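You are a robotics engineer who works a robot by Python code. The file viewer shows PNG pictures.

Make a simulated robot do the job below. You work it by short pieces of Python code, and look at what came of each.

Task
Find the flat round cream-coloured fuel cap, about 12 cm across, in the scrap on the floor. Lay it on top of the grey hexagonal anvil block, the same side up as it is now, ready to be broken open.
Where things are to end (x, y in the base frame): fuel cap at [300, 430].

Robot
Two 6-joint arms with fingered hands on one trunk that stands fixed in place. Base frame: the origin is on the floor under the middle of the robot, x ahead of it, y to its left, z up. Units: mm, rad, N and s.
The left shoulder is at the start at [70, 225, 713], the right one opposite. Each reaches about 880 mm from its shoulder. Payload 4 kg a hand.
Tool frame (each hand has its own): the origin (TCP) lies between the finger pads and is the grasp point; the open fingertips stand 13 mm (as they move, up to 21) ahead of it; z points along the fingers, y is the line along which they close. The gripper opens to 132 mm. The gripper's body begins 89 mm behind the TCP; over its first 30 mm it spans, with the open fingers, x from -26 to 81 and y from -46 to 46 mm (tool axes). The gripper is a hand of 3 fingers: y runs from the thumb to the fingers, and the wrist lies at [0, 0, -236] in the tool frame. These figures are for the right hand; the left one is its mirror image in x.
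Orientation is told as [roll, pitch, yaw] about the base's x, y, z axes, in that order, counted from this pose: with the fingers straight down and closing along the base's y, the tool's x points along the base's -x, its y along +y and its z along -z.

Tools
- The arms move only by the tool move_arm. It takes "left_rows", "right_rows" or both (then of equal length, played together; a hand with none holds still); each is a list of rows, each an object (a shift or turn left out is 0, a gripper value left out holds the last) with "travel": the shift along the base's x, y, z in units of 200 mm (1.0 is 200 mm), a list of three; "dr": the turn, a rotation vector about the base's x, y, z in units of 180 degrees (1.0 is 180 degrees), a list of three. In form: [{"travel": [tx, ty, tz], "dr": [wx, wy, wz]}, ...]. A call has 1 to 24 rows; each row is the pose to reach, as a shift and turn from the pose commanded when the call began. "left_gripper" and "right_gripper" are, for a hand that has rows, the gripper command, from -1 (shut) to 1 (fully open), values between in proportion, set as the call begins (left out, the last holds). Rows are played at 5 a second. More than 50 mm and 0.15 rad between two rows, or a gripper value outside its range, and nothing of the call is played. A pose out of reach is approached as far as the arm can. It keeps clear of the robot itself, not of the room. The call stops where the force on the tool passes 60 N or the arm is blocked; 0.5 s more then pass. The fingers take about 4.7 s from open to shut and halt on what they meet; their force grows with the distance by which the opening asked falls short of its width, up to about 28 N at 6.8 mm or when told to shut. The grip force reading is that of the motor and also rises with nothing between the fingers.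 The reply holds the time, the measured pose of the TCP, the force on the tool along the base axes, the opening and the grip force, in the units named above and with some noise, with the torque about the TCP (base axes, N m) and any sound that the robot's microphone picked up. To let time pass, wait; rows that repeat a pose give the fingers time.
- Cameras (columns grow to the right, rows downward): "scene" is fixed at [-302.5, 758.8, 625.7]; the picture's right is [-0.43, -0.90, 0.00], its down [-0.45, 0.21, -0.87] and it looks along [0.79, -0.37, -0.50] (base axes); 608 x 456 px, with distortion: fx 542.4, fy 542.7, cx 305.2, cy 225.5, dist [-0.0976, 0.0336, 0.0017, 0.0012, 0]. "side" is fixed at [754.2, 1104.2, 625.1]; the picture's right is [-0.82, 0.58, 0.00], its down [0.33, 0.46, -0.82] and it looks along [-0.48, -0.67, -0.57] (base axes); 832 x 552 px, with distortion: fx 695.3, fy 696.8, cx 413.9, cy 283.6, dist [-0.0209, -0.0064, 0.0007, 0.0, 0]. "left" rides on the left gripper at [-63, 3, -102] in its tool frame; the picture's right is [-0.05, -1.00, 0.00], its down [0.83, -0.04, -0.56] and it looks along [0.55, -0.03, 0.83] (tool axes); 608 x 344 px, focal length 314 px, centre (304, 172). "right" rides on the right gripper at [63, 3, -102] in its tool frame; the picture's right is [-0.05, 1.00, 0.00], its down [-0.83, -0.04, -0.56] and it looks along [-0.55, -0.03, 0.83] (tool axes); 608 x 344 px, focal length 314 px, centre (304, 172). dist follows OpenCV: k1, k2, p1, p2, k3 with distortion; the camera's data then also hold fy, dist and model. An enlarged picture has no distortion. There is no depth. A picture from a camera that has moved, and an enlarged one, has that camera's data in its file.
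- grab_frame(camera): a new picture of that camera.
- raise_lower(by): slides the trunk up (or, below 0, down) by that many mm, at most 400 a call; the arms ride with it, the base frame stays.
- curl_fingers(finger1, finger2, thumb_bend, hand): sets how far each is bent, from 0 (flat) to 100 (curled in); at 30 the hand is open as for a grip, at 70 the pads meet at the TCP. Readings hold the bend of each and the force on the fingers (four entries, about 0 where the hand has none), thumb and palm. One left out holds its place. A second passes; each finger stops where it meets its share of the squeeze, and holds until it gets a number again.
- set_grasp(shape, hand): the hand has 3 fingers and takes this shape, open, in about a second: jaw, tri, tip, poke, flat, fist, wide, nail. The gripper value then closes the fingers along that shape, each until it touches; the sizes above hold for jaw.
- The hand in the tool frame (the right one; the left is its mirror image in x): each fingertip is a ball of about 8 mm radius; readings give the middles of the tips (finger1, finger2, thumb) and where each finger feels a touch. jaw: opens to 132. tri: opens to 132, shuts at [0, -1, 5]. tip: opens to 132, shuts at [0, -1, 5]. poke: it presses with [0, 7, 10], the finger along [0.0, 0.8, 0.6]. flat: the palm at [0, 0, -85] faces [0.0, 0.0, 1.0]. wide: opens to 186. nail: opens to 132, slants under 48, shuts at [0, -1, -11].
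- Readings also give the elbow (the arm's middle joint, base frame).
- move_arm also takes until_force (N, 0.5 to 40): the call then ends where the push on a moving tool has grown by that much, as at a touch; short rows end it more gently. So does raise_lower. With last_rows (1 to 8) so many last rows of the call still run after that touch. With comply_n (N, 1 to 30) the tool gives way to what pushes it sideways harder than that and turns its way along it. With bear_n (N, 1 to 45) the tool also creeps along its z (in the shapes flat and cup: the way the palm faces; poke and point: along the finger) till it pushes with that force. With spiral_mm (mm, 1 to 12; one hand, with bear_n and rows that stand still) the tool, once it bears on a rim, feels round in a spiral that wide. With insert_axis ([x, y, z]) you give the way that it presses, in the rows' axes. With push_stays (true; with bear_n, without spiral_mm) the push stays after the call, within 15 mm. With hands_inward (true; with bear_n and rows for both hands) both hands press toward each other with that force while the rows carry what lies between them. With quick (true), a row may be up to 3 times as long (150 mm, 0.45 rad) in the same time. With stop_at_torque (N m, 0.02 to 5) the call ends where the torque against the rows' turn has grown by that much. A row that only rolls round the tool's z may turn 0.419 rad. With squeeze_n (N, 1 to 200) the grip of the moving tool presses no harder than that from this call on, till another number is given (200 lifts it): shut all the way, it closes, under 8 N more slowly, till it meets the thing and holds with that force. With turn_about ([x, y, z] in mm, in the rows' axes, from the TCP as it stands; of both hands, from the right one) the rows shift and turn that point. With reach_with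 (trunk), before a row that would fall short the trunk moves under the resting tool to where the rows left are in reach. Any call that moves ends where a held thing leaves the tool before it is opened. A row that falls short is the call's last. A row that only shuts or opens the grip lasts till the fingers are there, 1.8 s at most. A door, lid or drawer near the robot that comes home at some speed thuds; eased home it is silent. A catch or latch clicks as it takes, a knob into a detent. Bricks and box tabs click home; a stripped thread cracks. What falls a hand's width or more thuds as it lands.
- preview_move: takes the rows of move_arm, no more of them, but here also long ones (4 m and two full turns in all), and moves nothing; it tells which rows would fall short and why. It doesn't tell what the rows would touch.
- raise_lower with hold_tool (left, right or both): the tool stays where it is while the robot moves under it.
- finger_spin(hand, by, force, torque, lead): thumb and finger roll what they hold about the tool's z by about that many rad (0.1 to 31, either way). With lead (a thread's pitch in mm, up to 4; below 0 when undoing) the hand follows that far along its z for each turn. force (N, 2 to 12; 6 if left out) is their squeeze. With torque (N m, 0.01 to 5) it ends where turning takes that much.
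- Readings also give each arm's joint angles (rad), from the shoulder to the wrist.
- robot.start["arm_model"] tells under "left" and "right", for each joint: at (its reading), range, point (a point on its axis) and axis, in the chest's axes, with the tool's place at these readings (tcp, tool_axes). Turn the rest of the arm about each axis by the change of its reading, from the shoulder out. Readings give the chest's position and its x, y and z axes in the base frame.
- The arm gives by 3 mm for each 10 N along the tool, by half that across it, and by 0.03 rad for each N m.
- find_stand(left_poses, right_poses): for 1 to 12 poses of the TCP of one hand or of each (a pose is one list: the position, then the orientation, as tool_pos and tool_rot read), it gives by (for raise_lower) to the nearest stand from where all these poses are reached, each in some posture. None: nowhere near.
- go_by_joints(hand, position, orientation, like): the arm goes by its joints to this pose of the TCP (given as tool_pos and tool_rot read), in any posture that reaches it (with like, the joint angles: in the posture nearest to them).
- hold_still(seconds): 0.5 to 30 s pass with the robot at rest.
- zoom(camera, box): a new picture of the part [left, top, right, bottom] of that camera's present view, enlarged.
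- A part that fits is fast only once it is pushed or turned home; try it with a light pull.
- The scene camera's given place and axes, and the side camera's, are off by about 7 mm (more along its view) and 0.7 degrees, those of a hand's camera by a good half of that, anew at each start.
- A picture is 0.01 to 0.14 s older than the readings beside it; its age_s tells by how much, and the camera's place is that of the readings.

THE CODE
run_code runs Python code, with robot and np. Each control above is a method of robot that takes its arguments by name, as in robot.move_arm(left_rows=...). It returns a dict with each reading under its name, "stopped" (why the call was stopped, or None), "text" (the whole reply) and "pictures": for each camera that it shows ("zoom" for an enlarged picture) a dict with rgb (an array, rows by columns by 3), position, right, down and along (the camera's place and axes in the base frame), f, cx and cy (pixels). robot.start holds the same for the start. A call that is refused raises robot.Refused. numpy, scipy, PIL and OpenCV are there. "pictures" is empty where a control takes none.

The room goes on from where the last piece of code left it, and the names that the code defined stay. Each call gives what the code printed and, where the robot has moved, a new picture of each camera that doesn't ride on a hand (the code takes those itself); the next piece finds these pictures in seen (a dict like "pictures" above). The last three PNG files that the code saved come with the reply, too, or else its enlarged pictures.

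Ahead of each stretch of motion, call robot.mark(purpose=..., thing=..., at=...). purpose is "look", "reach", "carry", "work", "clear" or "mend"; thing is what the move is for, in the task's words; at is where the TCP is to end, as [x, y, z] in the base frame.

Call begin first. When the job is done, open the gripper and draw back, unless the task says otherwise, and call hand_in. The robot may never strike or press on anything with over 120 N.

Request:
begin()

```text
The code runs in /workdir/runs/start0.
time: 0.0
left_tool_pos: [406.1, 453.9, 310.0]
left_tool_rot: [0.002, -0.007, 0.001]
left_ft_force: [0.0, -0.2, -0.6]
left_ft_torque: [0.0, 0.02, -0.01]
left_grip_width: 131.9
left_grasp_force: 0.2
left_shape: jaw
left_bend: [30.0, 30.0, 30.0]
left_finger forces: [0.0, 0.1, 0.1, 0.0, 0.0, 0.1]
left_fingertips: [[-11.5, 73.8, 5.1], [12.6, 73.8, 4.4], [-0.3, -75.0, 3.8]]
left_joint angles: [2.363, 1.107, 0.0, 1.878, 1.695, 0.677, -1.122]
left_elbow: [192.5, 511.7, 797.6]
right_tool_pos: [627.7, 20.6, 278.1]
right_tool_rot: [-0.004, 0.002, -0.003]
right_ft_force: [-0.3, -0.5, -0.5]
right_ft_torque: [-0.02, 0.0, 0.01]
right_grip_width: 131.8
right_grasp_force: 0.1
right_shape: jaw
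right_bend: [30.0, 30.0, 30.0]
right_finger forces: [0.0, 0.0, 0.0, 0.0, 0.0, 0.0]
right_fingertips: [[12.8, 73.3, 4.9], [-11.1, 75.2, 4.4], [0.0, -75.6, 4.3]]
right_joint angles: [1.571, -0.422, 0.0, 0.606, -0.014, -0.951, -1.136]
right_elbow: [367.7, -93.2, 683.4]
trunk travel left (down, up): [-246.0, 594.0]
chest position: [15.1, -0.6, 711.9]
chest axes: [[0.9998, -0.0002, -0.0191], [0.0002, 1.0, -0.0001], [0.0191, 0.0001, 0.9998]]
at 0 s; pictures: scene, side
```

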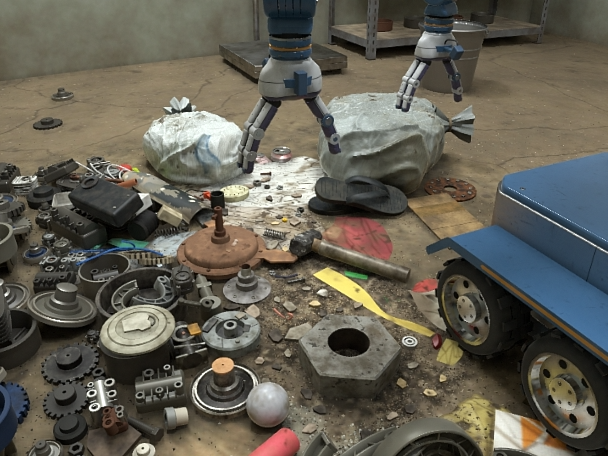

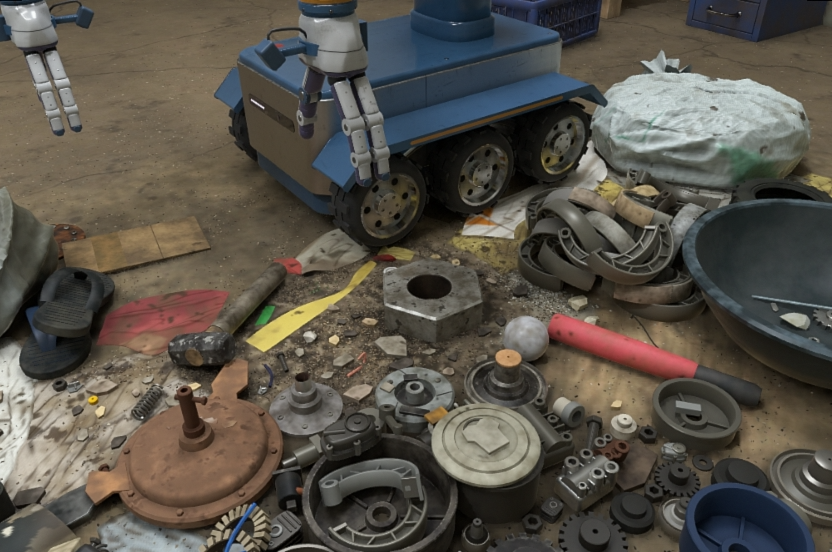

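```python
from PIL import Image
import cv2
print(robot.start.keys())
for k,v in robot.start['pictures'].items():
    print(k,{a:b for a,b in v.items() if a!='rgb'})
Z={}
Z['sc_cap']=robot.zoom(camera='scene',box=[80,285,200,395])['pictures']['zoom']
Z['si_cap']=robot.zoom(camera='side',box=[410,385,570,535])['pictures']['zoom']
for k,v in Z.items():
    print(k,v['rgb'].shape,{a:b for a,b in v.items() if a!='rgb'})
    Image.fromarray(v['rgb']).save(k+'.png')
L=robot.grab_frame(camera='left')['pictures']['left']
print({a:b for a,b in L.items() if a!='rgb'})
Image.fromarray(L['rgb']).save('L.png')
```

```text
dict_keys(['stopped', 'text', 'time', 'left_tool_pos', 'left_tool_rot', 'left_ft_force', 'left_ft_torque', 'left_grip_width', 'left_grasp_force', 'left_shape', 'left_bend', 'left_finger forces', 'left_fingertips', 'left_joint angles', 'left_elbow', 'right_tool_pos', 'right_tool_rot', 'right_ft_force', 'right_ft_torque', 'right_grip_width', 'right_grasp_force', 'right_shape', 'right_bend', 'right_finger forces', 'right_fingertips', 'right_joint angles', 'right_elbow', 'trunk travel left (down, up)', 'chest position', 'chest axes', 'pictures', 'arm_model'])
scene {'position': array([-302.5,  758.8,  625.7]), 'right': array([-0.4257, -0.9048,  0.    ]), 'down': array([-0.449 ,  0.2112, -0.8682]), 'along': array([ 0.7856, -0.3696, -0.4962]), 'f': 542.4, 'cx': 305.2, 'cy': 225.5, 'fy': 542.7, 'dist': array([-0.0976,  0.0336,  0.0017,  0.0012,  0.    ]), 'model': 'radial', 'age_s': 0.119}
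right {'position': array([564.7,  22.5, 381.7]), 'right': array([ 0.0566,  0.9984, -0.0048]), 'down': array([ 0.8311, -0.0445,  0.5543]), 'along': array([ 0.5532, -0.0353, -0.8323]), 'f': 313.8, 'cx': 304.0, 'cy': 172.0, 'age_s': 0.099}
left {'position': array([469.2, 456.2, 411.7]), 'right': array([ 0.0524, -0.9986, -0.0022]), 'down': array([-0.8323, -0.045 ,  0.5526]), 'along': array([-0.552 , -0.0272, -0.8334]), 'f': 313.8, 'cx': 304.0, 'cy': 172.0, 'age_s': 0.11}
side {'position': array([ 754.2, 1104.2,  625.1]), 'right': array([-0.8162,  0.5777,  0.    ]), 'down': array([ 0.3267,  0.4616, -0.8247]), 'along': array([-0.4765, -0.6732, -0.5655]), 'f': 695.3, 'cx': 413.9, 'cy': 283.6, 'fy': 696.8, 'dist': array([-0.0209, -0.0064,  0.0007,  0.    ,  0.    ]), 'model': 'radial', 'age_s': 0.103}
sc_cap (454, 608, 3) {'position': array([-302.5,  758.8,  625.7]), 'right': array([-0.4257, -0.9048,  0.    ]), 'down': array([-0.449 ,  0.2112, -0.8682]), 'along': array([ 0.7856, -0.3696, -0.4962]), 'f': 2167.5, 'cx': 977.0, 'cy': -238.7, 'age_s': 0.119}
si_cap (550, 832, 3) {'position': array([ 754.2, 1104.2,  625.1]), 'right': array([-0.8162,  0.5777,  0.    ]), 'down': array([ 0.3267,  0.4616, -0.8247]), 'along': array([-0.4765, -0.6732, -0.5655]), 'f': 2544.2, 'cx': 136.5, 'cy': -370.5, 'age_s': 0.103}
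{'position': array([469.2, 456.2, 411.7]), 'right': array([ 0.0524, -0.9986, -0.0022]), 'down': array([-0.8323, -0.045 ,  0.5526]), 'along': array([-0.552 , -0.0272, -0.8334]), 'f': 313.8, 'cx': 304.0, 'cy': 172.0, 'age_s': 0.11}
at 0 s; pictures: sc_cap.png, si_cap.png, L.png
```

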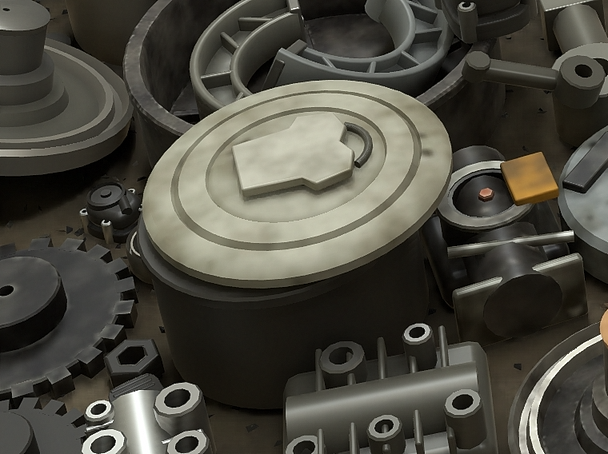

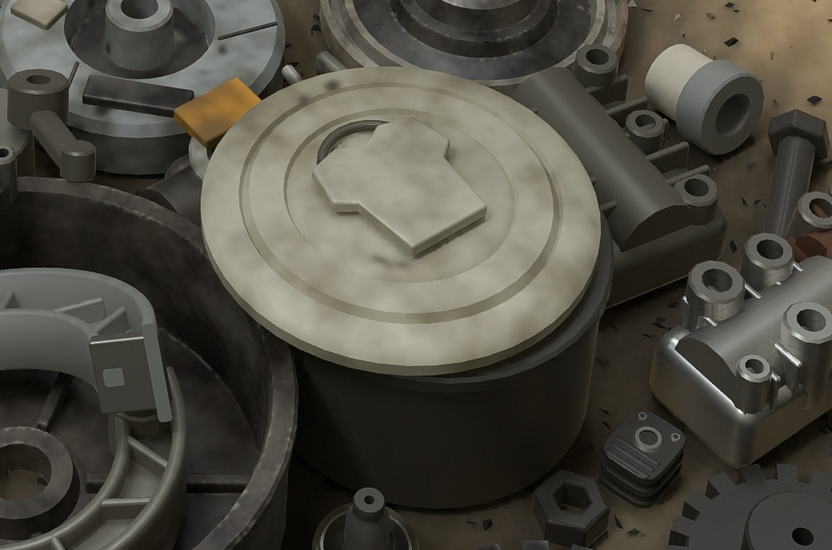

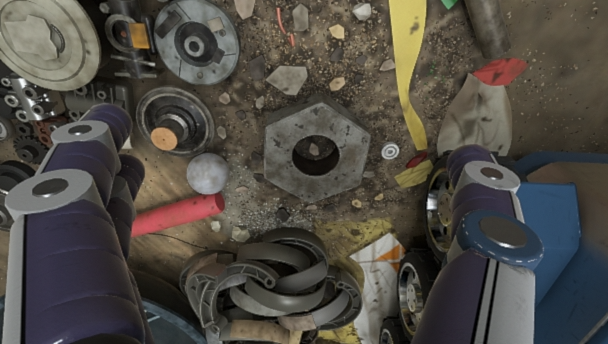

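```python
Z['sc_anv']=robot.zoom(camera='scene',box=[285,300,415,410])['pictures']['zoom']
Z['si_anv']=robot.zoom(camera='side',box=[365,245,505,355])['pictures']['zoom']
Z['l_cap']=robot.zoom(camera='left',box=[0,0,180,110])['pictures']['zoom']
for k in ['sc_anv','si_anv','l_cap']:
    v=Z[k]
    print(k,v['rgb'].shape,{a:b for a,b in v.items() if a!='rgb'})
    Image.fromarray(v['rgb']).save(k+'.png')
print(robot.start['arm_model'])
```

```text
sc_anv (454, 608, 3) {'position': array([-302.5,  758.8,  625.7]), 'right': array([-0.4257, -0.9048,  0.    ]), 'down': array([-0.449 ,  0.2112, -0.8682]), 'along': array([ 0.7856, -0.3696, -0.4962]), 'f': 2198.7, 'cx': 120.1, 'cy': -302.4, 'age_s': 0.119}
si_anv (550, 832, 3) {'position': array([ 754.2, 1104.2,  625.1]), 'right': array([-0.8162,  0.5777,  0.    ]), 'down': array([ 0.3267,  0.4616, -0.8247]), 'along': array([-0.4765, -0.6732, -0.5655]), 'f': 3485.0, 'cx': 310.1, 'cy': 192.9, 'age_s': 0.103}
l_cap (344, 608, 3) {'position': array([469.2, 456.2, 411.7]), 'right': array([ 0.0524, -0.9986, -0.0022]), 'down': array([-0.8323, -0.045 ,  0.5526]), 'along': array([-0.552 , -0.0272, -0.8334]), 'f': 981.2, 'cx': 950.7, 'cy': 537.9, 'age_s': 0.11}
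{'left': {'at': [2.363, 1.10636, 0.0, 1.87797, 1.69437, 0.67754, -1.12172], 'range': [[-1.15192, 2.96706], [-0.40143, 2.56563], [0.0, 0.0], [0.03491, 2.51327], [-2.86234, 2.86234], [-2.00713, 2.00713], [-3.00197, 3.00197]], 'point': [[56.4, 155.0, 1.4], [56.4, 225.0, 1.4], [86.2, 311.5, 32.9], [177.6, 513.4, 85.6], [253.7, 511.5, 12.0], [382.8, 453.1, -150.9], [385.2, 453.2, -205.9]], 'axis': [[0.0, -1.0, -0.0001], [-0.7252, 0.0, 0.6885], [0.0, 0.0, 0.0], [-0.6156, 0.4479, -0.6484], [-0.598, 0.2703, 0.7545], [0.4334, 0.901, 0.0208], [-0.0432, -0.0022, 0.9991]], 'slides': [False, False, False, False, False, False, False], 'tcp': [393.0, 453.7, -387.0], 'tool_axes': [[-0.9991, -0.0003, -0.0432], [-0.0003, 1.0, 0.0022], [0.0432, 0.0022, -0.9991]]}, 'right': {'at': [1.57132, -0.42254, 0.0, 0.60598, -0.01309, -0.9512, -1.13673], 'range': [[-1.15192, 2.96706], [-0.40143, 2.56563], [0.0, 0.0], [0.03491, 2.51327], [-2.86234, 2.86234], [-2.00713, 2.00713], [-3.00197, 3.00197]], 'point': [[56.4, -155.0, 1.4], [56.4, -225.0, 1.4], [144.6, -185.4, 3.2], [351.1, -92.7, -22.8], [443.4, -51.5, -54.1], [607.7, 21.3, -173.9], [609.7, 21.1, -228.8]], 'axis': [[0.0, -1.0, -0.0001], [0.0197, 0.0001, -0.9998], [0.0, 0.0, 0.0], [-0.4101, 0.912, -0.008], [0.7607, 0.3372, -0.5546], [0.4166, -0.9089, 0.0189], [0.0367, -0.004, -0.9993]], 'slides': [False, False, False, False, False, False, False], 'tcp': [616.3, 20.3, -410.0], 'tool_axes': [[-0.9993, 0.0039, -0.0367], [0.004, 1.0, -0.0039], [0.0367, -0.004, -0.9993]]}}
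at 0 s; pictures: sc_anv.png, si_anv.png, l_cap.png
```

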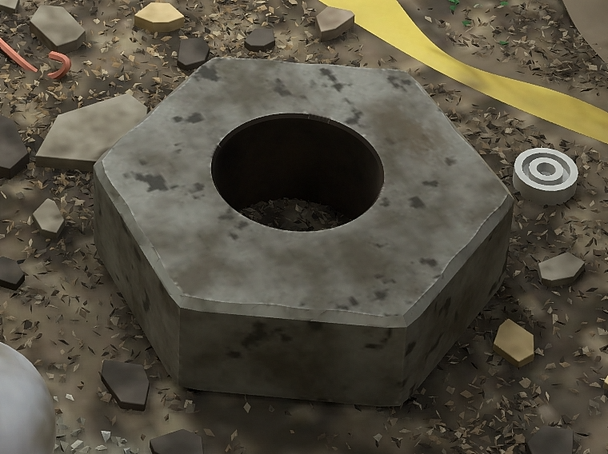

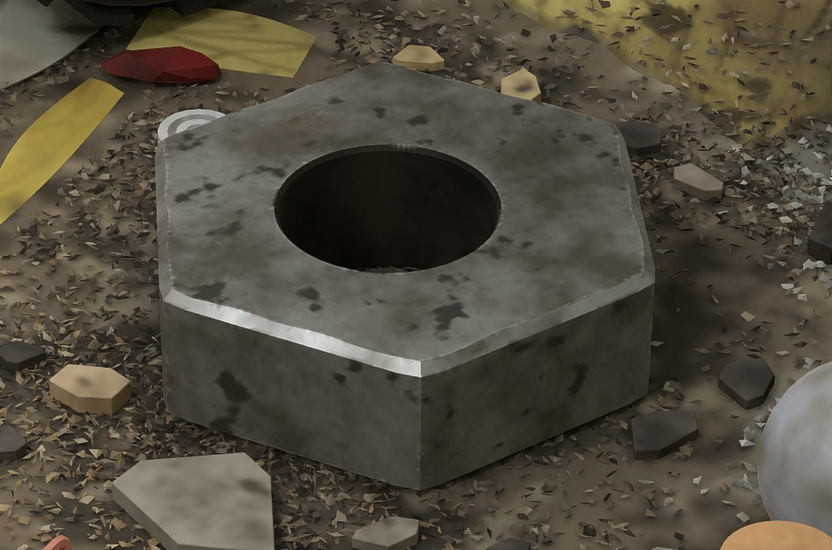

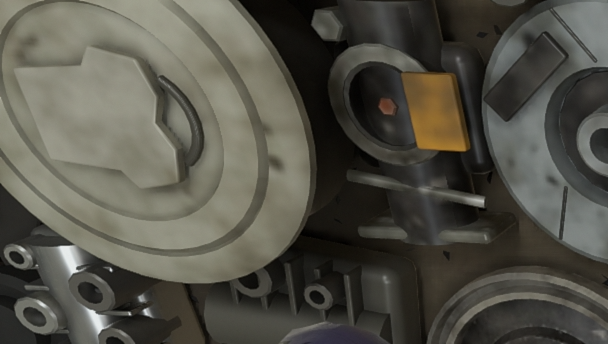

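```python
def ray(c,p):
    if 'dist' in c:
        K=np.array([[c['f'],0,c['cx']],[0,c['fy'],c['cy']],[0,0,1]])
        u=cv2.undistortPoints(np.array([[p]],float),K,np.array(c['dist']))[0,0]
    else:
        u=np.array([(p[0]-c['cx'])/c['f'],(p[1]-c['cy'])/c['f']])
    d=c['right']*u[0]+c['down']*u[1]+c['along']
    return np.array(c['position'],float),d/np.linalg.norm(d)
def tri(obs):
    A=np.zeros((3,3));b=np.zeros(3);R=[]
    for c,p in obs:
        o,d=ray(c,p);M=np.eye(3)-np.outer(d,d);A+=M;b+=M@o;R.append((o,M))
    X=np.linalg.solve(A,b)
    return X.round(1),[round(float(np.linalg.norm(M@(X-o))),1) for o,M in R]
def onz(c,p,z):
    o,d=ray(c,p);return o+d*(z-o[2])/d[2]
def proj(c,X):
    X=np.atleast_2d(X)-c['position']
    x=X@c['right']/(X@c['along']);y=X@c['down']/(X@c['along'])
    if 'dist' in c:
        k1,k2,p1,p2,k3=c['dist'];r2=x*x+y*y;s=1+k1*r2+k2*r2*r2
        x,y=x*s+2*p1*x*y+p2*(r2+2*x*x),y*s+p1*(r2+2*y*y)+2*p2*x*y
    return np.c_[x*c['f']+c['cx'],y*c.get('fy',c['f'])+c['cy']]
for a,b,c in [((232,147),(415,249),(15,69)),((242,190),(486,207),(53,159)),((319,184),(450,140),(140,187)),((303,178),(446,159),(122,170))]:
    print(tri([(Z['sc_cap'],a),(Z['si_cap'],b),(Z['l_cap'],c)]), tri([(Z['sc_cap'],a),(Z['si_cap'],b)]))
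Z['l_anv']=robot.zoom(camera='left',box=[245,85,385,215])['pictures']['zoom']
Image.fromarray(Z['l_anv']['rgb']).save('l_anv.png')
print('hole',tri([(Z['sc_anv'],(297.5,172)),(Z['si_anv'],(387.5,208)),(L,(315.5,155))]))
Z['sc_h']=robot.zoom(camera='scene',box=[225,90,355,185])['pictures']['zoom']
Z['si_h']=robot.zoom(camera='side',box=[280,90,410,200])['pictures']['zoom']
for k in ['sc_h','si_h']: Image.fromarray(Z[k]['rgb']).save(k+'.png')
```

```text
(array([407.8, 744.6,  79.4]), [4.5, 4.6, 1.1]) (array([408.4, 745.2,  80. ]), [4.5, 4.5])
(array([381.1, 744.7,  79.4]), [4.1, 4.3, 1.0]) (array([381.7, 745.3,  79.9]), [4.1, 4.1])
(array([372.8, 718.9,  79.6]), [4.6, 4.6, 0.3]) (array([372.5, 718.9,  79.8]), [4.6, 4.6])
(array([378.3, 723.4,  79.4]), [4.6, 4.8, 0.6]) (array([378.5, 723.8,  79.8]), [4.7, 4.7])
hole (array([251.5, 427.7,  44.3]), [5.8, 3.7, 3.3])
at 0 s; pictures: l_anv.png, sc_h.png, si_h.png
```

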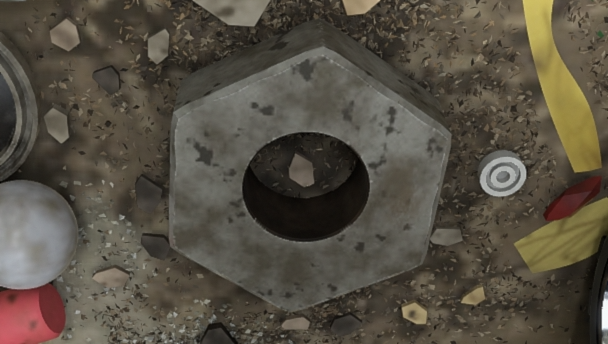

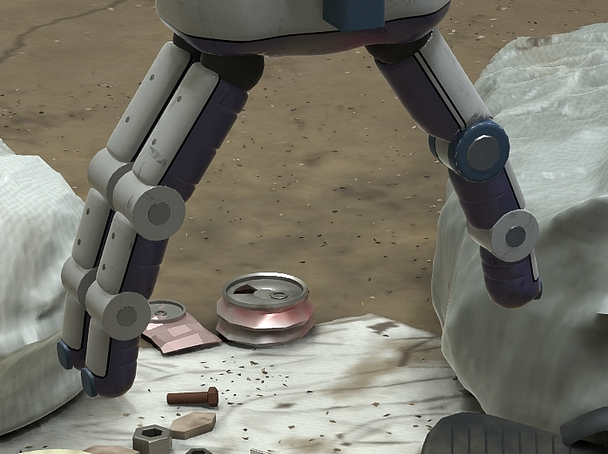

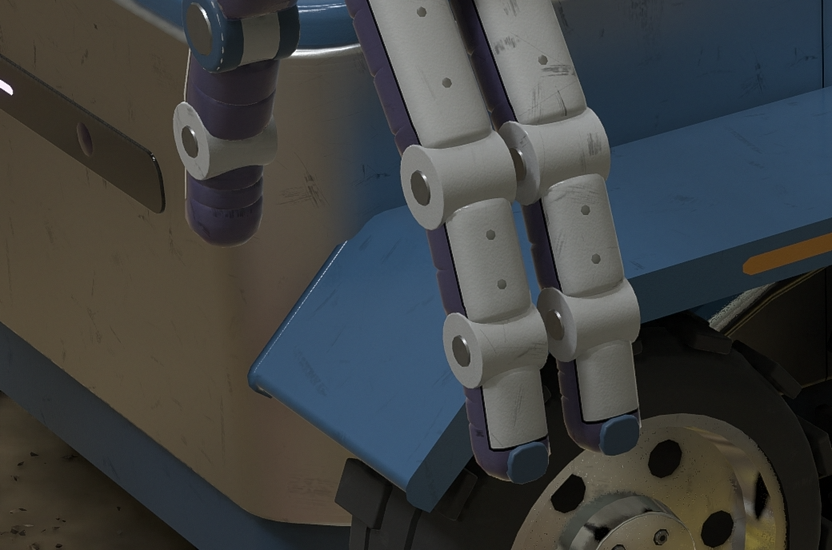

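```python
from scipy.optimize import least_squares
from scipy.spatial.transform import Rotation as Rot
S=robot.start
R0=np.diag([-1.,1,-1])
def toolR(rpy): return Rot.from_euler('xyz',rpy).as_matrix()@R0
def tips(r,h): return np.array(r[h+'_tool_pos'])+np.array(r[h+'_fingertips'])@toolR(r[h+'_tool_rot']).T
print(tips(S,'left'));print(proj(Z['sc_h'],tips(S,'left')));print(proj(Z['si_h'],tips(S,'left')))
Z['sc_r']=robot.zoom(camera='scene',box=[380,55,480,130])['pictures']['zoom']
Z['si_r']=robot.zoom(camera='side',box=[0,60,140,150])['pictures']['zoom']
print(tips(S,'right'));print(proj(Z['sc_r'],tips(S,'right')));print(proj(Z['si_r'],tips(S,'right')))
print(proj(L,tips(S,'left')))
for k in ['sc_r','si_r']: Image.fromarray(Z[k]['rgb']).save(k+'.png')
Image.fromarray(L['rgb']).resize((1216,688),Image.LANCZOS).save('L.png')
for a,b,c in [((94,166),(421,376),(173,112)),((181,309),(654,280),(170,247))]:
    print(tri([(Z['sc_anv'],a),(Z['si_anv'],b),(Z['l_anv'],c)]))
print(tri([(Z['si_anv'],(160,300)),(Z['l_anv'],(324,45))]),tri([(Z['sc_anv'],(407,327)),(Z['l_anv'],(298,310))]))
```

```text
[[417.56056889 527.72154987 305.12823078]
 [393.45627284 527.69604557 305.65951361]
 [406.50263444 378.90811513 306.05220446]]
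[[ 72.83688954 346.90251313]
 [ 98.20978071 372.77991075]
 [498.6741007  282.35830664]]
[[483.68511627 433.16917381]
 [579.96129271 402.24672015]
 [198.60969113 196.47322051]]
[[615.10953604  93.91791492 272.93245035]
 [639.01607143  95.74818845 273.37704542]
 [627.46515546 -55.0162309  274.10244159]]
[[150.05121191 331.91773884]
 [108.7951615  313.17398124]
 [458.35288461 268.54240034]]
[[423.42884267 374.76695157]
 [316.1169981  397.53792312]
 [231.52253661 205.30554631]]
[[103.02680764 119.96894516]
 [120.15479525 175.00050307]
 [490.45860684 165.15892909]]
(array([289.7, 495.8,  42.6]), [5.2, 3.9, 2.0])
(array([208.6, 498.6,  42.3]), [5.0, 3.5, 2.3])
(array([327.5, 426.7,  39.8]), [0.5, 0.5]) (array([169.2, 426.1,  41.8]), [2.1, 2.1])
at 0 s; pictures: sc_r.png, si_r.png, L.png
```

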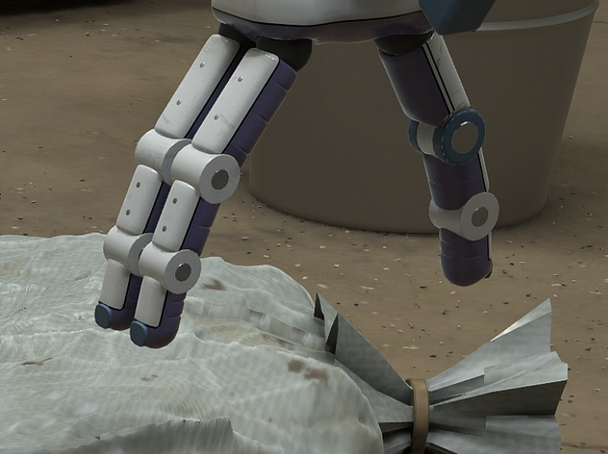

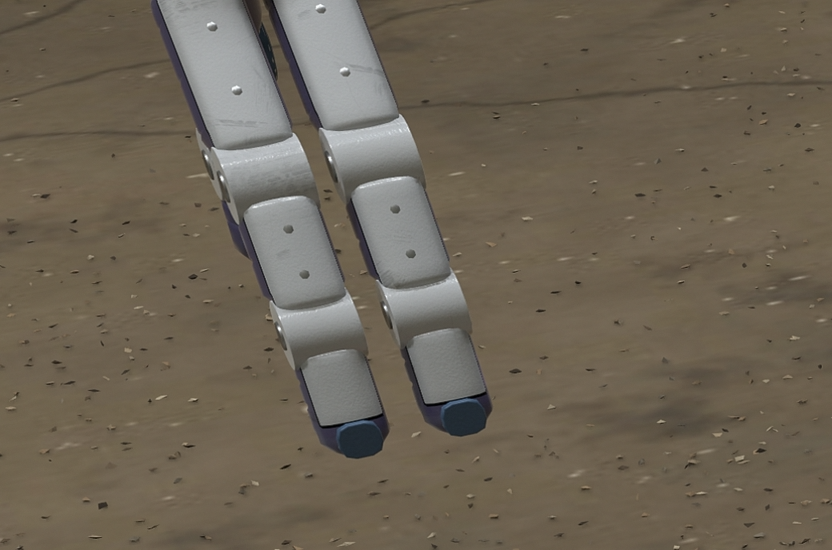

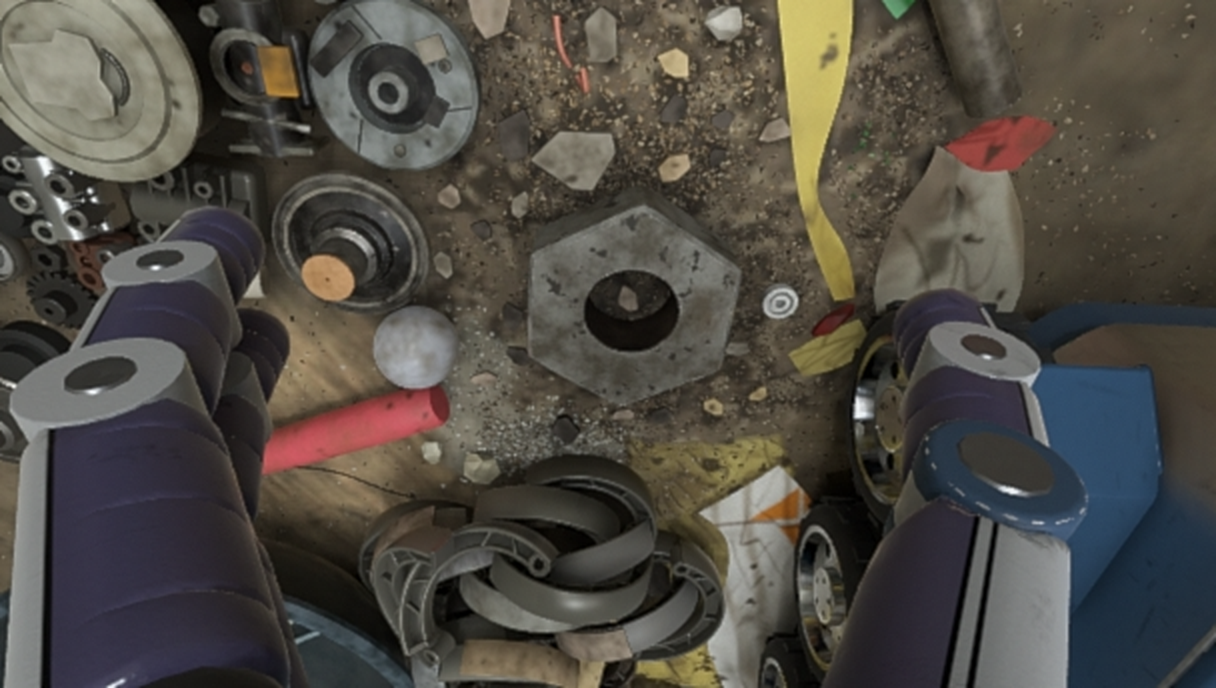

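```python
Z['L']=L
camof=lambda k:{'sc':0,'si':1}.get(k[:2],2)
tl,tr=tips(S,'left'),tips(S,'right')
known=[('sc_h',tl[0],(84,347)),('sc_h',tl[1],(110,373)),('sc_h',tl[2],(511,283)),
('si_h',tl[0],(507,448)),('si_h',tl[1],(600,418)),('si_h',tl[2],(224,211)),
('sc_r',tr[0],(158,327)),('sc_r',tr[1],(118,308)),('sc_r',tr[2],(466,263)),
('si_r',tr[0],(455,400)),('si_r',tr[1],(351,422)),
('L',tl[0],(108,125)),('L',tl[1],(126,171)),('L',tl[2],(471,167))]
pts={'f1':[('sc_cap',(232,147)),('si_cap',(415,249)),('l_cap',(15,69))],
'f2':[('sc_cap',(242,190)),('si_cap',(486,207)),('l_cap',(53,159))],
'f3':[('sc_cap',(319,184)),('si_cap',(450,140)),('l_cap',(140,187))],
'f4':[('sc_cap',(303,178)),('si_cap',(446,159)),('l_cap',(122,170))],
'hole':[('sc_anv',(297.5,171)),('si_anv',(387.5,207)),('l_anv',(306.5,187))],
'a60':[('sc_anv',(94,166)),('si_anv',(421,376)),('l_anv',(173,112))],
'a120':[('sc_anv',(181,309)),('si_anv',(654,280)),('l_anv',(170,247))],
'a0':[('si_anv',(160,300)),('l_anv',(324,45))],
'a180':[('sc_anv',(407,327)),('l_anv',(298,310))],
'a240':[('sc_anv',(514,197)),('l_anv',(424,264))],
'b60':[('si_anv',(420,490)),('l_anv',(180,85))],
'b120':[('sc_anv',(181,388)),('si_anv',(648,396))],
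'brg':[('sc_anv',(546,167)),('si_anv',(194,126)),('l_anv',(503,176))],
'o1':[('sc_cap',(541,151)),('si_cap',(174,112)),('l_cap',(452,73))],
'o2':[('sc_cap',(556,185)),('si_cap',(236,77)),('l_cap',(466,149))],
}
def adj(c,p):
    c=dict(c);Rm=Rot.from_rotvec(p[3:]).as_matrix()
    c['position']=c['position']+p[:3]
    for a in('right','down','along'):c[a]=Rm@c[a]
    return c
names=list(pts)
X0=np.array([tri([(Z[k],p) for k,p in pts[n]])[0] for n in names])
def res(v):
    P=v[:18].reshape(3,6);X=v[18:].reshape(-1,3);r=[]
    def e(k,Xw,p,s):
        c=adj(Z[k],P[camof(k)]);d=(Xw-c['position'])@c['along']
        return (proj(c,Xw)[0]-p)*d/c['f']/s
    for k,Xw,p in known:r+=list(e(k,Xw,p,1.5))
    for n,Xw in zip(names,X):
        for k,p in pts[n]:r+=list(e(k,Xw,p,0.8))
        if n in('b60','b120'):r.append(Xw[2]/1.5)
    for i,s in enumerate((1,1,.6)):
        r+=list(P[i,:3]/(6*s))+list(P[i,3:]/(0.009*s))
    return np.array(r)
o=least_squares(res,np.r_[np.zeros(18),X0.ravel()],x_scale='jac')
P=o.x[:18].reshape(3,6);print(P.round(4));print(o.cost,np.abs(o.fun).max())
for n,x in zip(names,o.x[18:].reshape(-1,3)):print(n,x.round(1))
C={k:adj(v,P[camof(k)]) for k,v in Z.items()}
rim={'sc_cap':[(143,205),(160,160),(200,122),(260,93),(330,81),(390,88),(435,115),(451,155),(435,200),(390,242),(330,270),(255,281),(190,266),(155,238)],
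'si_cap':[(201,200),(215,152),(260,104),(320,77),(390,67),(470,77),(540,112),(585,165),(601,225),(585,285),(540,332),(480,359),(410,367),(330,354),(260,316),(215,260)],
'l_cap':[(240,5),(285,70),(307,140),(307,200),(280,255),(215,282),(140,274),(70,243),(10,195)]}
def rr(v):
    n=np.array([v[4],v[5],1]);n/=np.linalg.norm(n);r=[]
    for k in rim:
        for p in rim[k]:
            o,d=ray(C[k],p);X=o+d*((v[:3]-o)@n)/(d@n);r.append(np.linalg.norm(X-v[:3])-v[3])
    return r
f=least_squares(rr,[395,720,72,60,0,0]);print(f.x.round(3),np.round(f.fun,1))
```

```text
[[ 1.4220e-01  3.2072e+00  3.7254e+00  1.7000e-03  3.9000e-03  7.0000e-04]
 [ 2.5778e+00 -2.0600e-01  3.8170e+00 -3.2000e-03 -5.0000e-03  8.0000e-04]
 [ 4.2979e+00 -2.4653e+00  7.7009e+00 -3.4000e-03 -3.7000e-03  4.0000e-04]]
17.526970633461076 2.139143077775565
f1 [411.5 745.5  79.4]
f2 [384.5 745.7  79.4]
f3 [376.4 719.8  79.7]
f4 [381.9 724.3  79.4]
hole [254.  424.9  43.9]
a60 [292.7 494.1  41.7]
a120 [211.  496.9  41.5]
a0 [331.8 422.4  42. ]
a180 [169.8 424.9  39.8]
a240 [207.5 355.7  42.4]
b60 [291.  494.3   1. ]
b120 [211.  496.3   0. ]
brg [246.5 310.6   8.4]
o1 [410.3 628.   36.3]
o2 [385.1 628.2  37.7]
[ 3.97862e+02  7.23935e+02  6.87870e+01  5.81850e+01  6.00000e-03
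 -7.00000e-03] [-0.3 -0.4 -0.   0.5  0.3  0.1 -0.6 -0.8 -0.6  0.1  0.9  1.  -0.3 -0.7
  0.1  0.1 -0.2 -0.5 -0.2  1.1  1.2  0.2 -0.3 -0.4 -0.2 -0.  -0.   0.3
  0.2 -0.2  1.1  0.7 -0.6 -0.8 -0.  -0.5 -0.4  0.2  0.1]
at 0 s; pictures: none, as the robot has not moved
```

```python
def enh(im,g=0.55): return (255*(im/255.)**g).astype(np.uint8)
Z['sc_p']=robot.zoom(camera='scene',box=[90,300,190,390])['pictures']['zoom']
Z['si_p']=robot.zoom(camera='side',box=[425,425,565,528])['pictures']['zoom']
for k in ['sc_p','si_p']:
    C[k]=adj(Z[k],P[camof(k)])
    im=Image.fromarray(enh(Z[k]['rgb']));im.resize((im.width*3//2,im.height*3//2),Image.LANCZOS).save(k+'.png')
```

```text
at 0 s; pictures: sc_p.png, si_p.png
```

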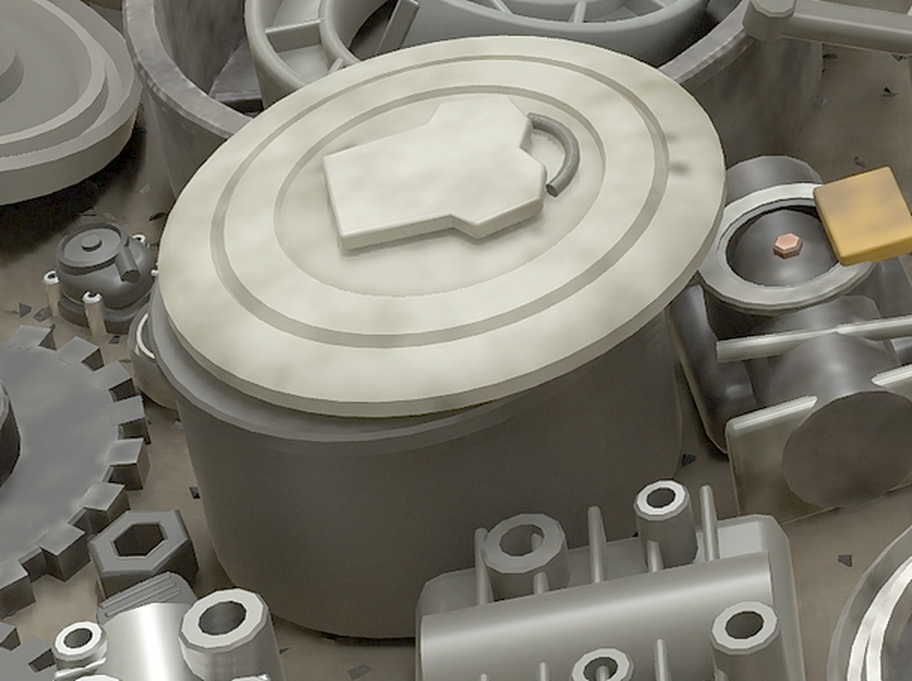

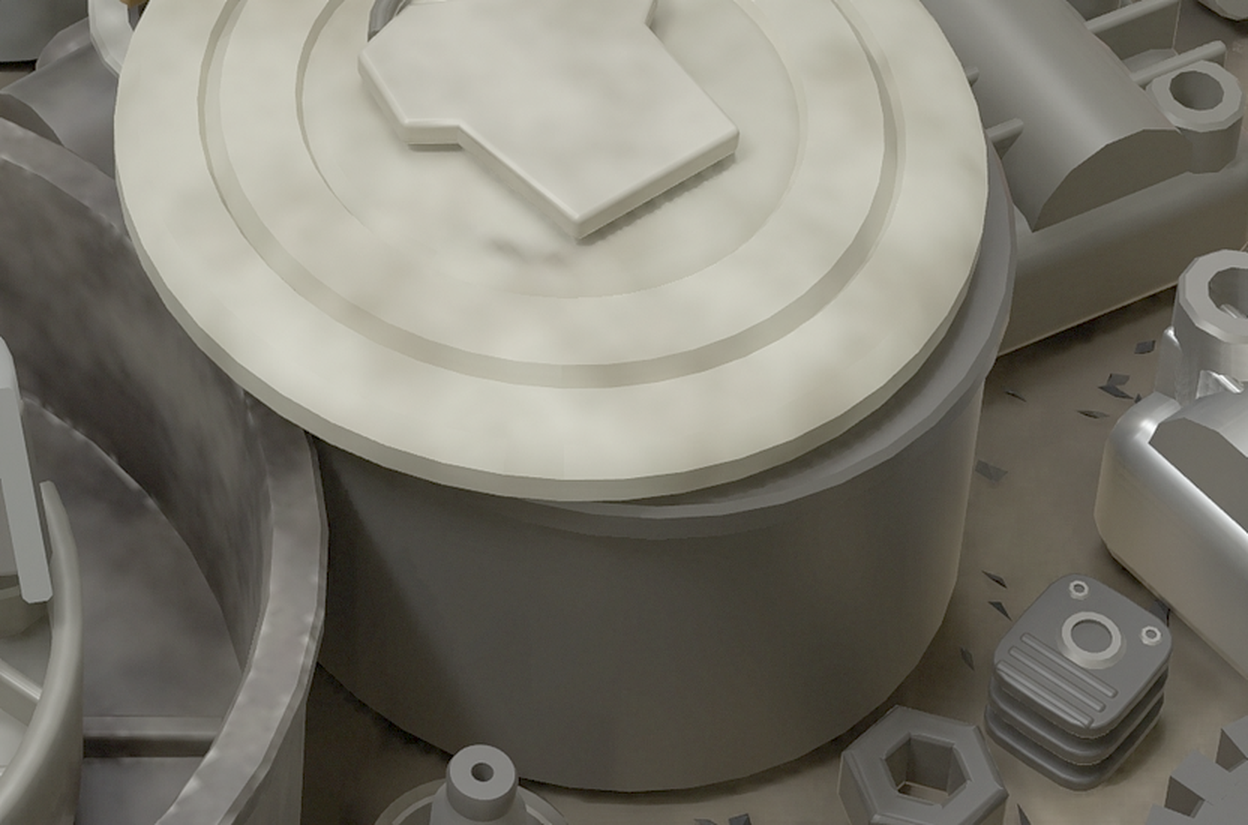

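```python
def fitc(obs,x0,fix={}):
    def r(v):
        v=v.copy()
        for i,a in fix.items():v[i]=a
        return [np.linalg.norm(onz(C[k],np.array(p)/s,v[2])[:2]-v[:2])-v[3] for k,s,ps in obs for p in ps]
    f=least_squares(r,np.array(x0,float));v=f.x
    for i,a in fix.items():v[i]=a
    return v.round(1),np.round(f.fun,1)
print('cap top',fitc([('sc_p',1.5,[(159,260),(175,318),(230,370),(300,395),(380,403),(480,391),(570,361),(650,311),(710,240),(725,175),(690,95),(600,48),(500,36),(400,50),(300,88),(200,168)]),('si_p',1.5,[(115,130),(135,232),(205,345),(300,412),(410,457),(565,480),(730,458),(860,393),(955,290),(988,175),(960,50),(138,15)])],[398,724,69,58]))
print('cap bottom edge',fitc([('sc_p',1.5,[(185,350),(235,387),(300,409),(380,417),(480,405),(570,375),(650,325)]),('si_p',1.5,[(220,369),(310,432),(410,476),(565,501),(730,480),(860,415),(940,335)])],[398,724,65,58]))
print('pot top',fitc([('sc_p',1.5,[(150,310),(165,362),(220,412),(290,436),(360,441),(450,426)]),('si_p',1.5,[(1014,230),(1000,320),(940,405),(860,467),(760,506),(660,518),(580,510)])],[392,730,60,55]))
print('pot bottom',fitc([('sc_p',1.5,[(215,555),(240,592),(300,627),(380,638),(682,450)]),('si_p',1.5,[(325,670),(420,745),(540,783),(640,792),(740,778),(840,738),(920,665),(955,590)])],[392,730,0,55],{2:0}))
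print('drum top',fitc([('sc_p',1.5,[(125,20),(140,75),(190,120),(225,135),(700,80),(745,45)]),('si_p',1.5,[(0,120),(100,170),(315,440),(328,550),(305,690),(240,800)])],[490,650,45,90]))
# orthographic views
def ortho(c,z,x0=300,x1=520,y0=610,y1=830,s=3):
    xs,ys=np.meshgrid(np.arange(x1,x0,-1/s),np.arange(y1,y0,-1/s),indexing='ij')
    uv=proj(c,np.c_[xs.ravel(),ys.ravel(),np.full(xs.size,z)]).astype(np.float32).reshape(*xs.shape,2)
    return cv2.remap(c['rgb'],uv[...,0],uv[...,1],cv2.INTER_LINEAR)
Image.fromarray(np.hstack([enh(ortho(C[k],69),.7) for k in('sc_cap','si_cap')])).save('o.png')
for yaw in (0,-0.4,-0.8,-1.2,0.8):
    print(yaw,robot.find_stand(left_poses=[[398,724,70,0,0,yaw],[398,724,150,0,0,yaw],[275,428,55,0,0,yaw],[275,428,200,0,0,yaw]])['text'])
```

```text
cap top (array([397.9, 723.4,  68.6,  58.4]), array([ 0.3, -0.3, -0.2, -0.2,  0.2,  0.7,  1.1,  0.7,  0. , -1. , -1.3,
       -1. ,  0.2,  0.8,  1. ,  0.4, -0.4, -0.1,  1.1,  0.5,  0.1, -0.4,
       -0.8, -1.3, -0.9, -0.1,  0.7,  0.2]))
cap bottom edge (array([397.6, 723. ,  64.8,  58.5]), array([ 0.8,  0.2, -0.1, -0. ,  0.1,  0.2, -0.3,  0. , -0.1,  0.2,  0.1,
       -0.1, -0.6, -0.5]))
pot top (array([393.4, 731.4,  61.3,  53.9]), array([ 0.5,  0. , -0.1,  0.2,  0.4, -0.1, -0.2, -0. , -0.5, -0.1,  0.3,
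        0.2, -0.4]))
pot bottom (array([392.5, 734.1,   0. ,  48.6]), array([ 1.8,  0.7, -0.7, -2.1,  0.5,  0.3,  0.3, -0.8, -0.9, -0.9, -0.1,
        0.7,  1.2]))
drum top (array([518.1, 697.9,  47.6,  81.3]), array([ 0.1,  0.8,  0.3, -0.5,  0.4, -0.2, -0.4, -0. ,  0.6,  0.2, -0. ,
       -1.4]))
0 by: None
-0.4 by: None
-0.8 by: None
-1.2 by: None
0.8 by: None
at 0 s; pictures: scene, side, o.png
```

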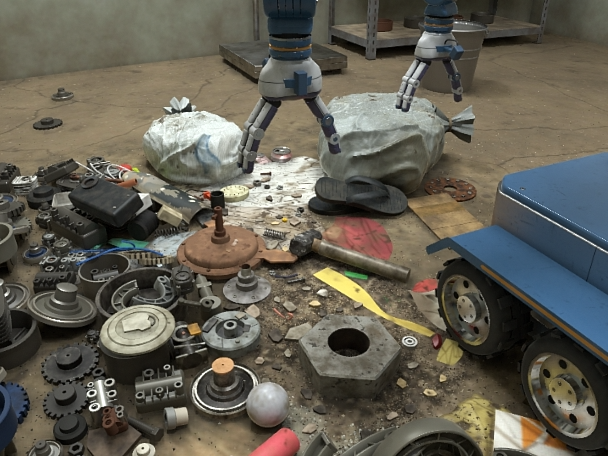

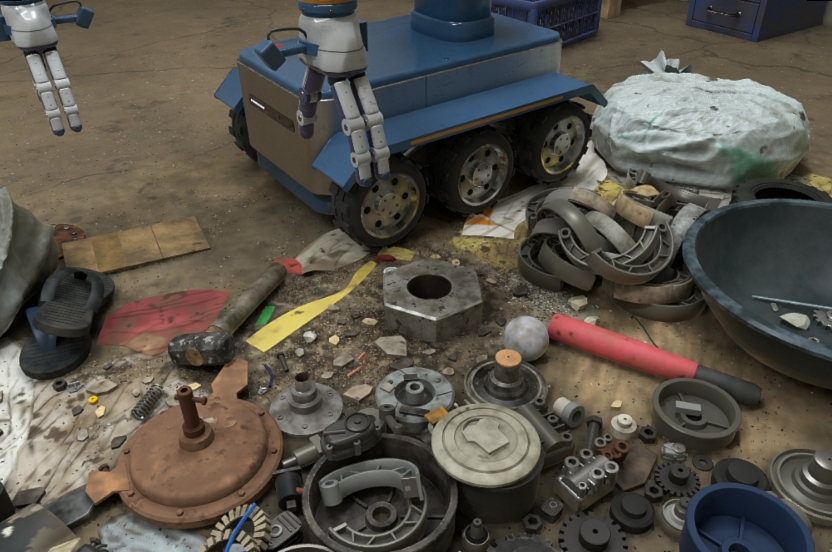

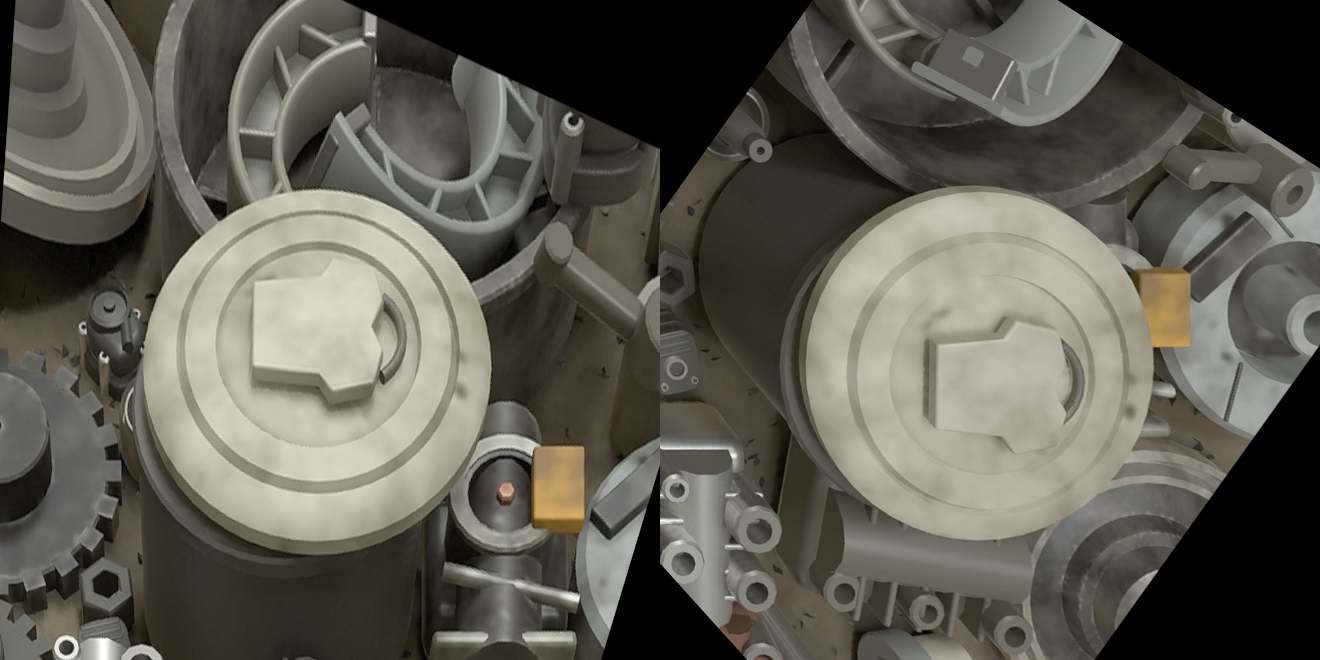

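```python
for yaw in (0,-0.6,-1.06,2.08):
    print(yaw,[robot.find_stand(left_poses=[p+[0,0,yaw]])['text'] for p in ([398,724,70],[398,724,150],[275,428,55],[275,428,120],[275,428,200])])
M=S['arm_model']['left']
def fk(q,chest=None,axes=None,full=False):
    chest=np.array(S['chest position']) if chest is None else np.array(chest)
    A=np.array(S['chest axes'] if axes is None else axes).T
    Rm=np.eye(3);t=np.zeros(3);pp=[]
    for i in range(7):
        a=np.array(M['axis'][i]);p=np.array(M['point'][i])
        pp.append(chest+A@(Rm@p+t))
        Ri=Rot.from_rotvec(a*(q[i]-M['at'][i])).as_matrix()
        t=t+Rm@(p-Ri@p);Rm=Rm@Ri
    out=chest+A@(Rm@np.array(M['tcp'])+t),A@Rm@np.array(M['tool_axes']).T
    return out+(np.array(pp),) if full else out
print(fk(M['at'],full=True))
```

```text
0 ['by: None', 'by: -200.0', 'by: 0.0', 'by: 0.0', 'by: 0.0']
-0.6 ['by: None', 'by: -200.0', 'by: 0.0', 'by: 0.0', 'by: 0.0']
-1.06 ['by: None', 'by: -200.0', 'by: 0.0', 'by: 0.0', 'by: 0.0']
2.08 ['by: None', 'by: -200.0', 'by: 0.0', 'by: 0.0', 'by: 0.0']
(array([400.72044, 452.9827 , 317.42573]), array([[-9.99725360e-01, -5.79200000e-05,  2.41089900e-02],
       [-1.04500000e-04,  1.00000028e+00,  2.09145000e-03],
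       [-2.41085200e-02,  2.10529000e-03, -9.99725520e-01]]), array([[ 71.54646, 154.38886, 712.20698],
       [ 71.56046, 224.38886, 712.19998],
       [101.97345, 310.88605, 743.11585],
       [194.40212, 512.77304, 794.03938],
       [269.08076, 510.85046, 719.00078],
       [395.03187, 452.40835, 553.67339],
       [396.38091, 452.50237, 498.63854]]))
at 0 s; pictures: scene, side
```

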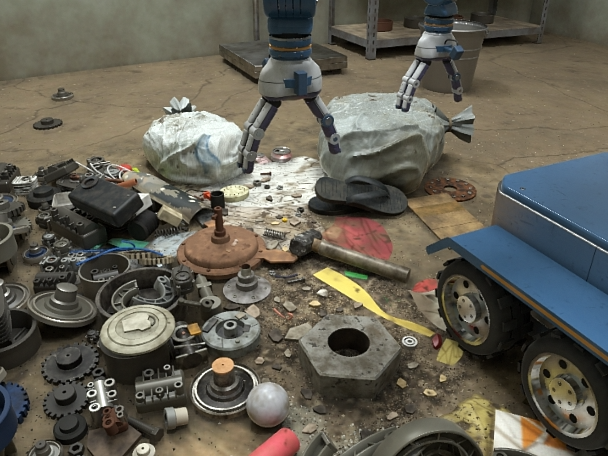

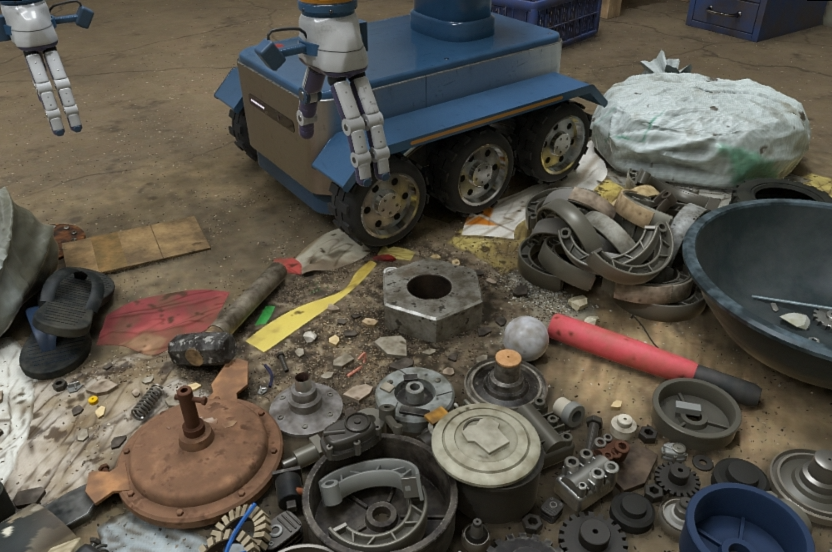

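```python
idx=[0,1,3,4,5,6];lo=np.array(M['range'])[idx,0];hi=np.array(M['range'])[idx,1]
def ik(p,Rm,dz,q0=None):
    q0=np.array(M['at']) if q0 is None else np.array(q0)
    ch=np.array(S['chest position'])+[0,0,dz]
    def r(x):
        q=np.zeros(7);q[idx]=x;a,b=fk(q,ch)
        return np.r_[a-p,200*Rot.from_matrix(b@Rm.T).as_rotvec()]
    f=least_squares(r,np.clip(q0[idx],lo+1e-3,hi-1e-3),bounds=(lo,hi));q=np.zeros(7);q[idx]=f.x
    return q.round(3),round(np.linalg.norm(f.fun),1)
for dz in(-180,-200,-220,-245):
    for yaw in (-1.0,):
        print(dz,yaw,ik(np.array([398,724,70.]),toolR([0,0,yaw]),dz),ik(np.array([275,428,55.]),toolR([0,0,yaw]),dz),ik(np.array([275,428,150.]),toolR([0,0,yaw]),dz))
for z in (70,80,90,100,110,120,130):
    print(z,robot.find_stand(left_poses=[[398,724,z,0,0,-1.0]])['text'])
p0=np.array(S['left_tool_pos'])
print(robot.preview_move(left_rows=[{'travel':list((np.array([398,724,70])-p0)/200),'dr':[0,0,-1/np.pi]}])['text'])
Image.fromarray(S['pictures']['right']['rgb']).save('R.png')
```

```text
-180 -1.0 (array([ 1.868,  1.079,  0.   ,  1.1  ,  2.447,  0.535, -3.002]), np.float64(48.0)) (array([ 2.283,  1.571,  0.   ,  2.065,  1.072,  0.866, -1.883]), np.float64(7.4)) (array([ 2.58 ,  1.571,  0.   ,  2.18 ,  1.243,  1.292, -1.888]), np.float64(46.6))
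-200 -1.0 (array([ 1.96 ,  1.125,  0.   ,  1.114,  2.378,  0.597, -3.002]), np.float64(43.0)) (array([ 2.342,  1.571,  0.   ,  2.091,  1.106,  0.959, -1.887]), np.float64(17.5)) (array([ 2.647,  1.571,  0.   ,  2.199,  1.283,  1.373, -1.886]), np.float64(52.4))
-220 -1.0 (array([ 2.053,  1.168,  0.   ,  1.121,  2.312,  0.666, -3.002]), np.float64(38.2)) (array([ 2.403,  1.571,  0.   ,  2.117,  1.141,  1.051, -1.889]), np.float64(26.5)) (array([ 2.716,  1.571,  0.   ,  2.216,  1.325,  1.451, -1.884]), np.float64(57.4))
-245 -1.0 (array([ 2.17 ,  1.218,  0.   ,  1.126,  2.231,  0.759, -3.002]), np.float64(32.8)) (array([ 2.482,  1.571,  0.   ,  2.147,  1.186,  1.163, -1.889]), np.float64(36.5)) (array([ 2.804,  1.571,  0.   ,  2.235,  1.38 ,  1.544, -1.881]), np.float64(62.5))
70 by: None
80 by: None
90 by: None
100 by: None
110 by: None
120 by: None
130 by: None
left hand would fall short: row 1 (row 1: joint 4 at its end (1 is at the shoulder); short by 197.0 mm and 0.541 rad; the last pose is in reach with the trunk moved by -200.0 mm; with reach_with the robot looks for a place from which the rows are in reach)
left fingertips at the last pose, as now bent (base frame): [[466.0, 754.0, 66.0], [453.0, 774.0, 66.0], [334.0, 683.0, 67.0]]
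at 0 s; pictures: scene, side, R.png
```

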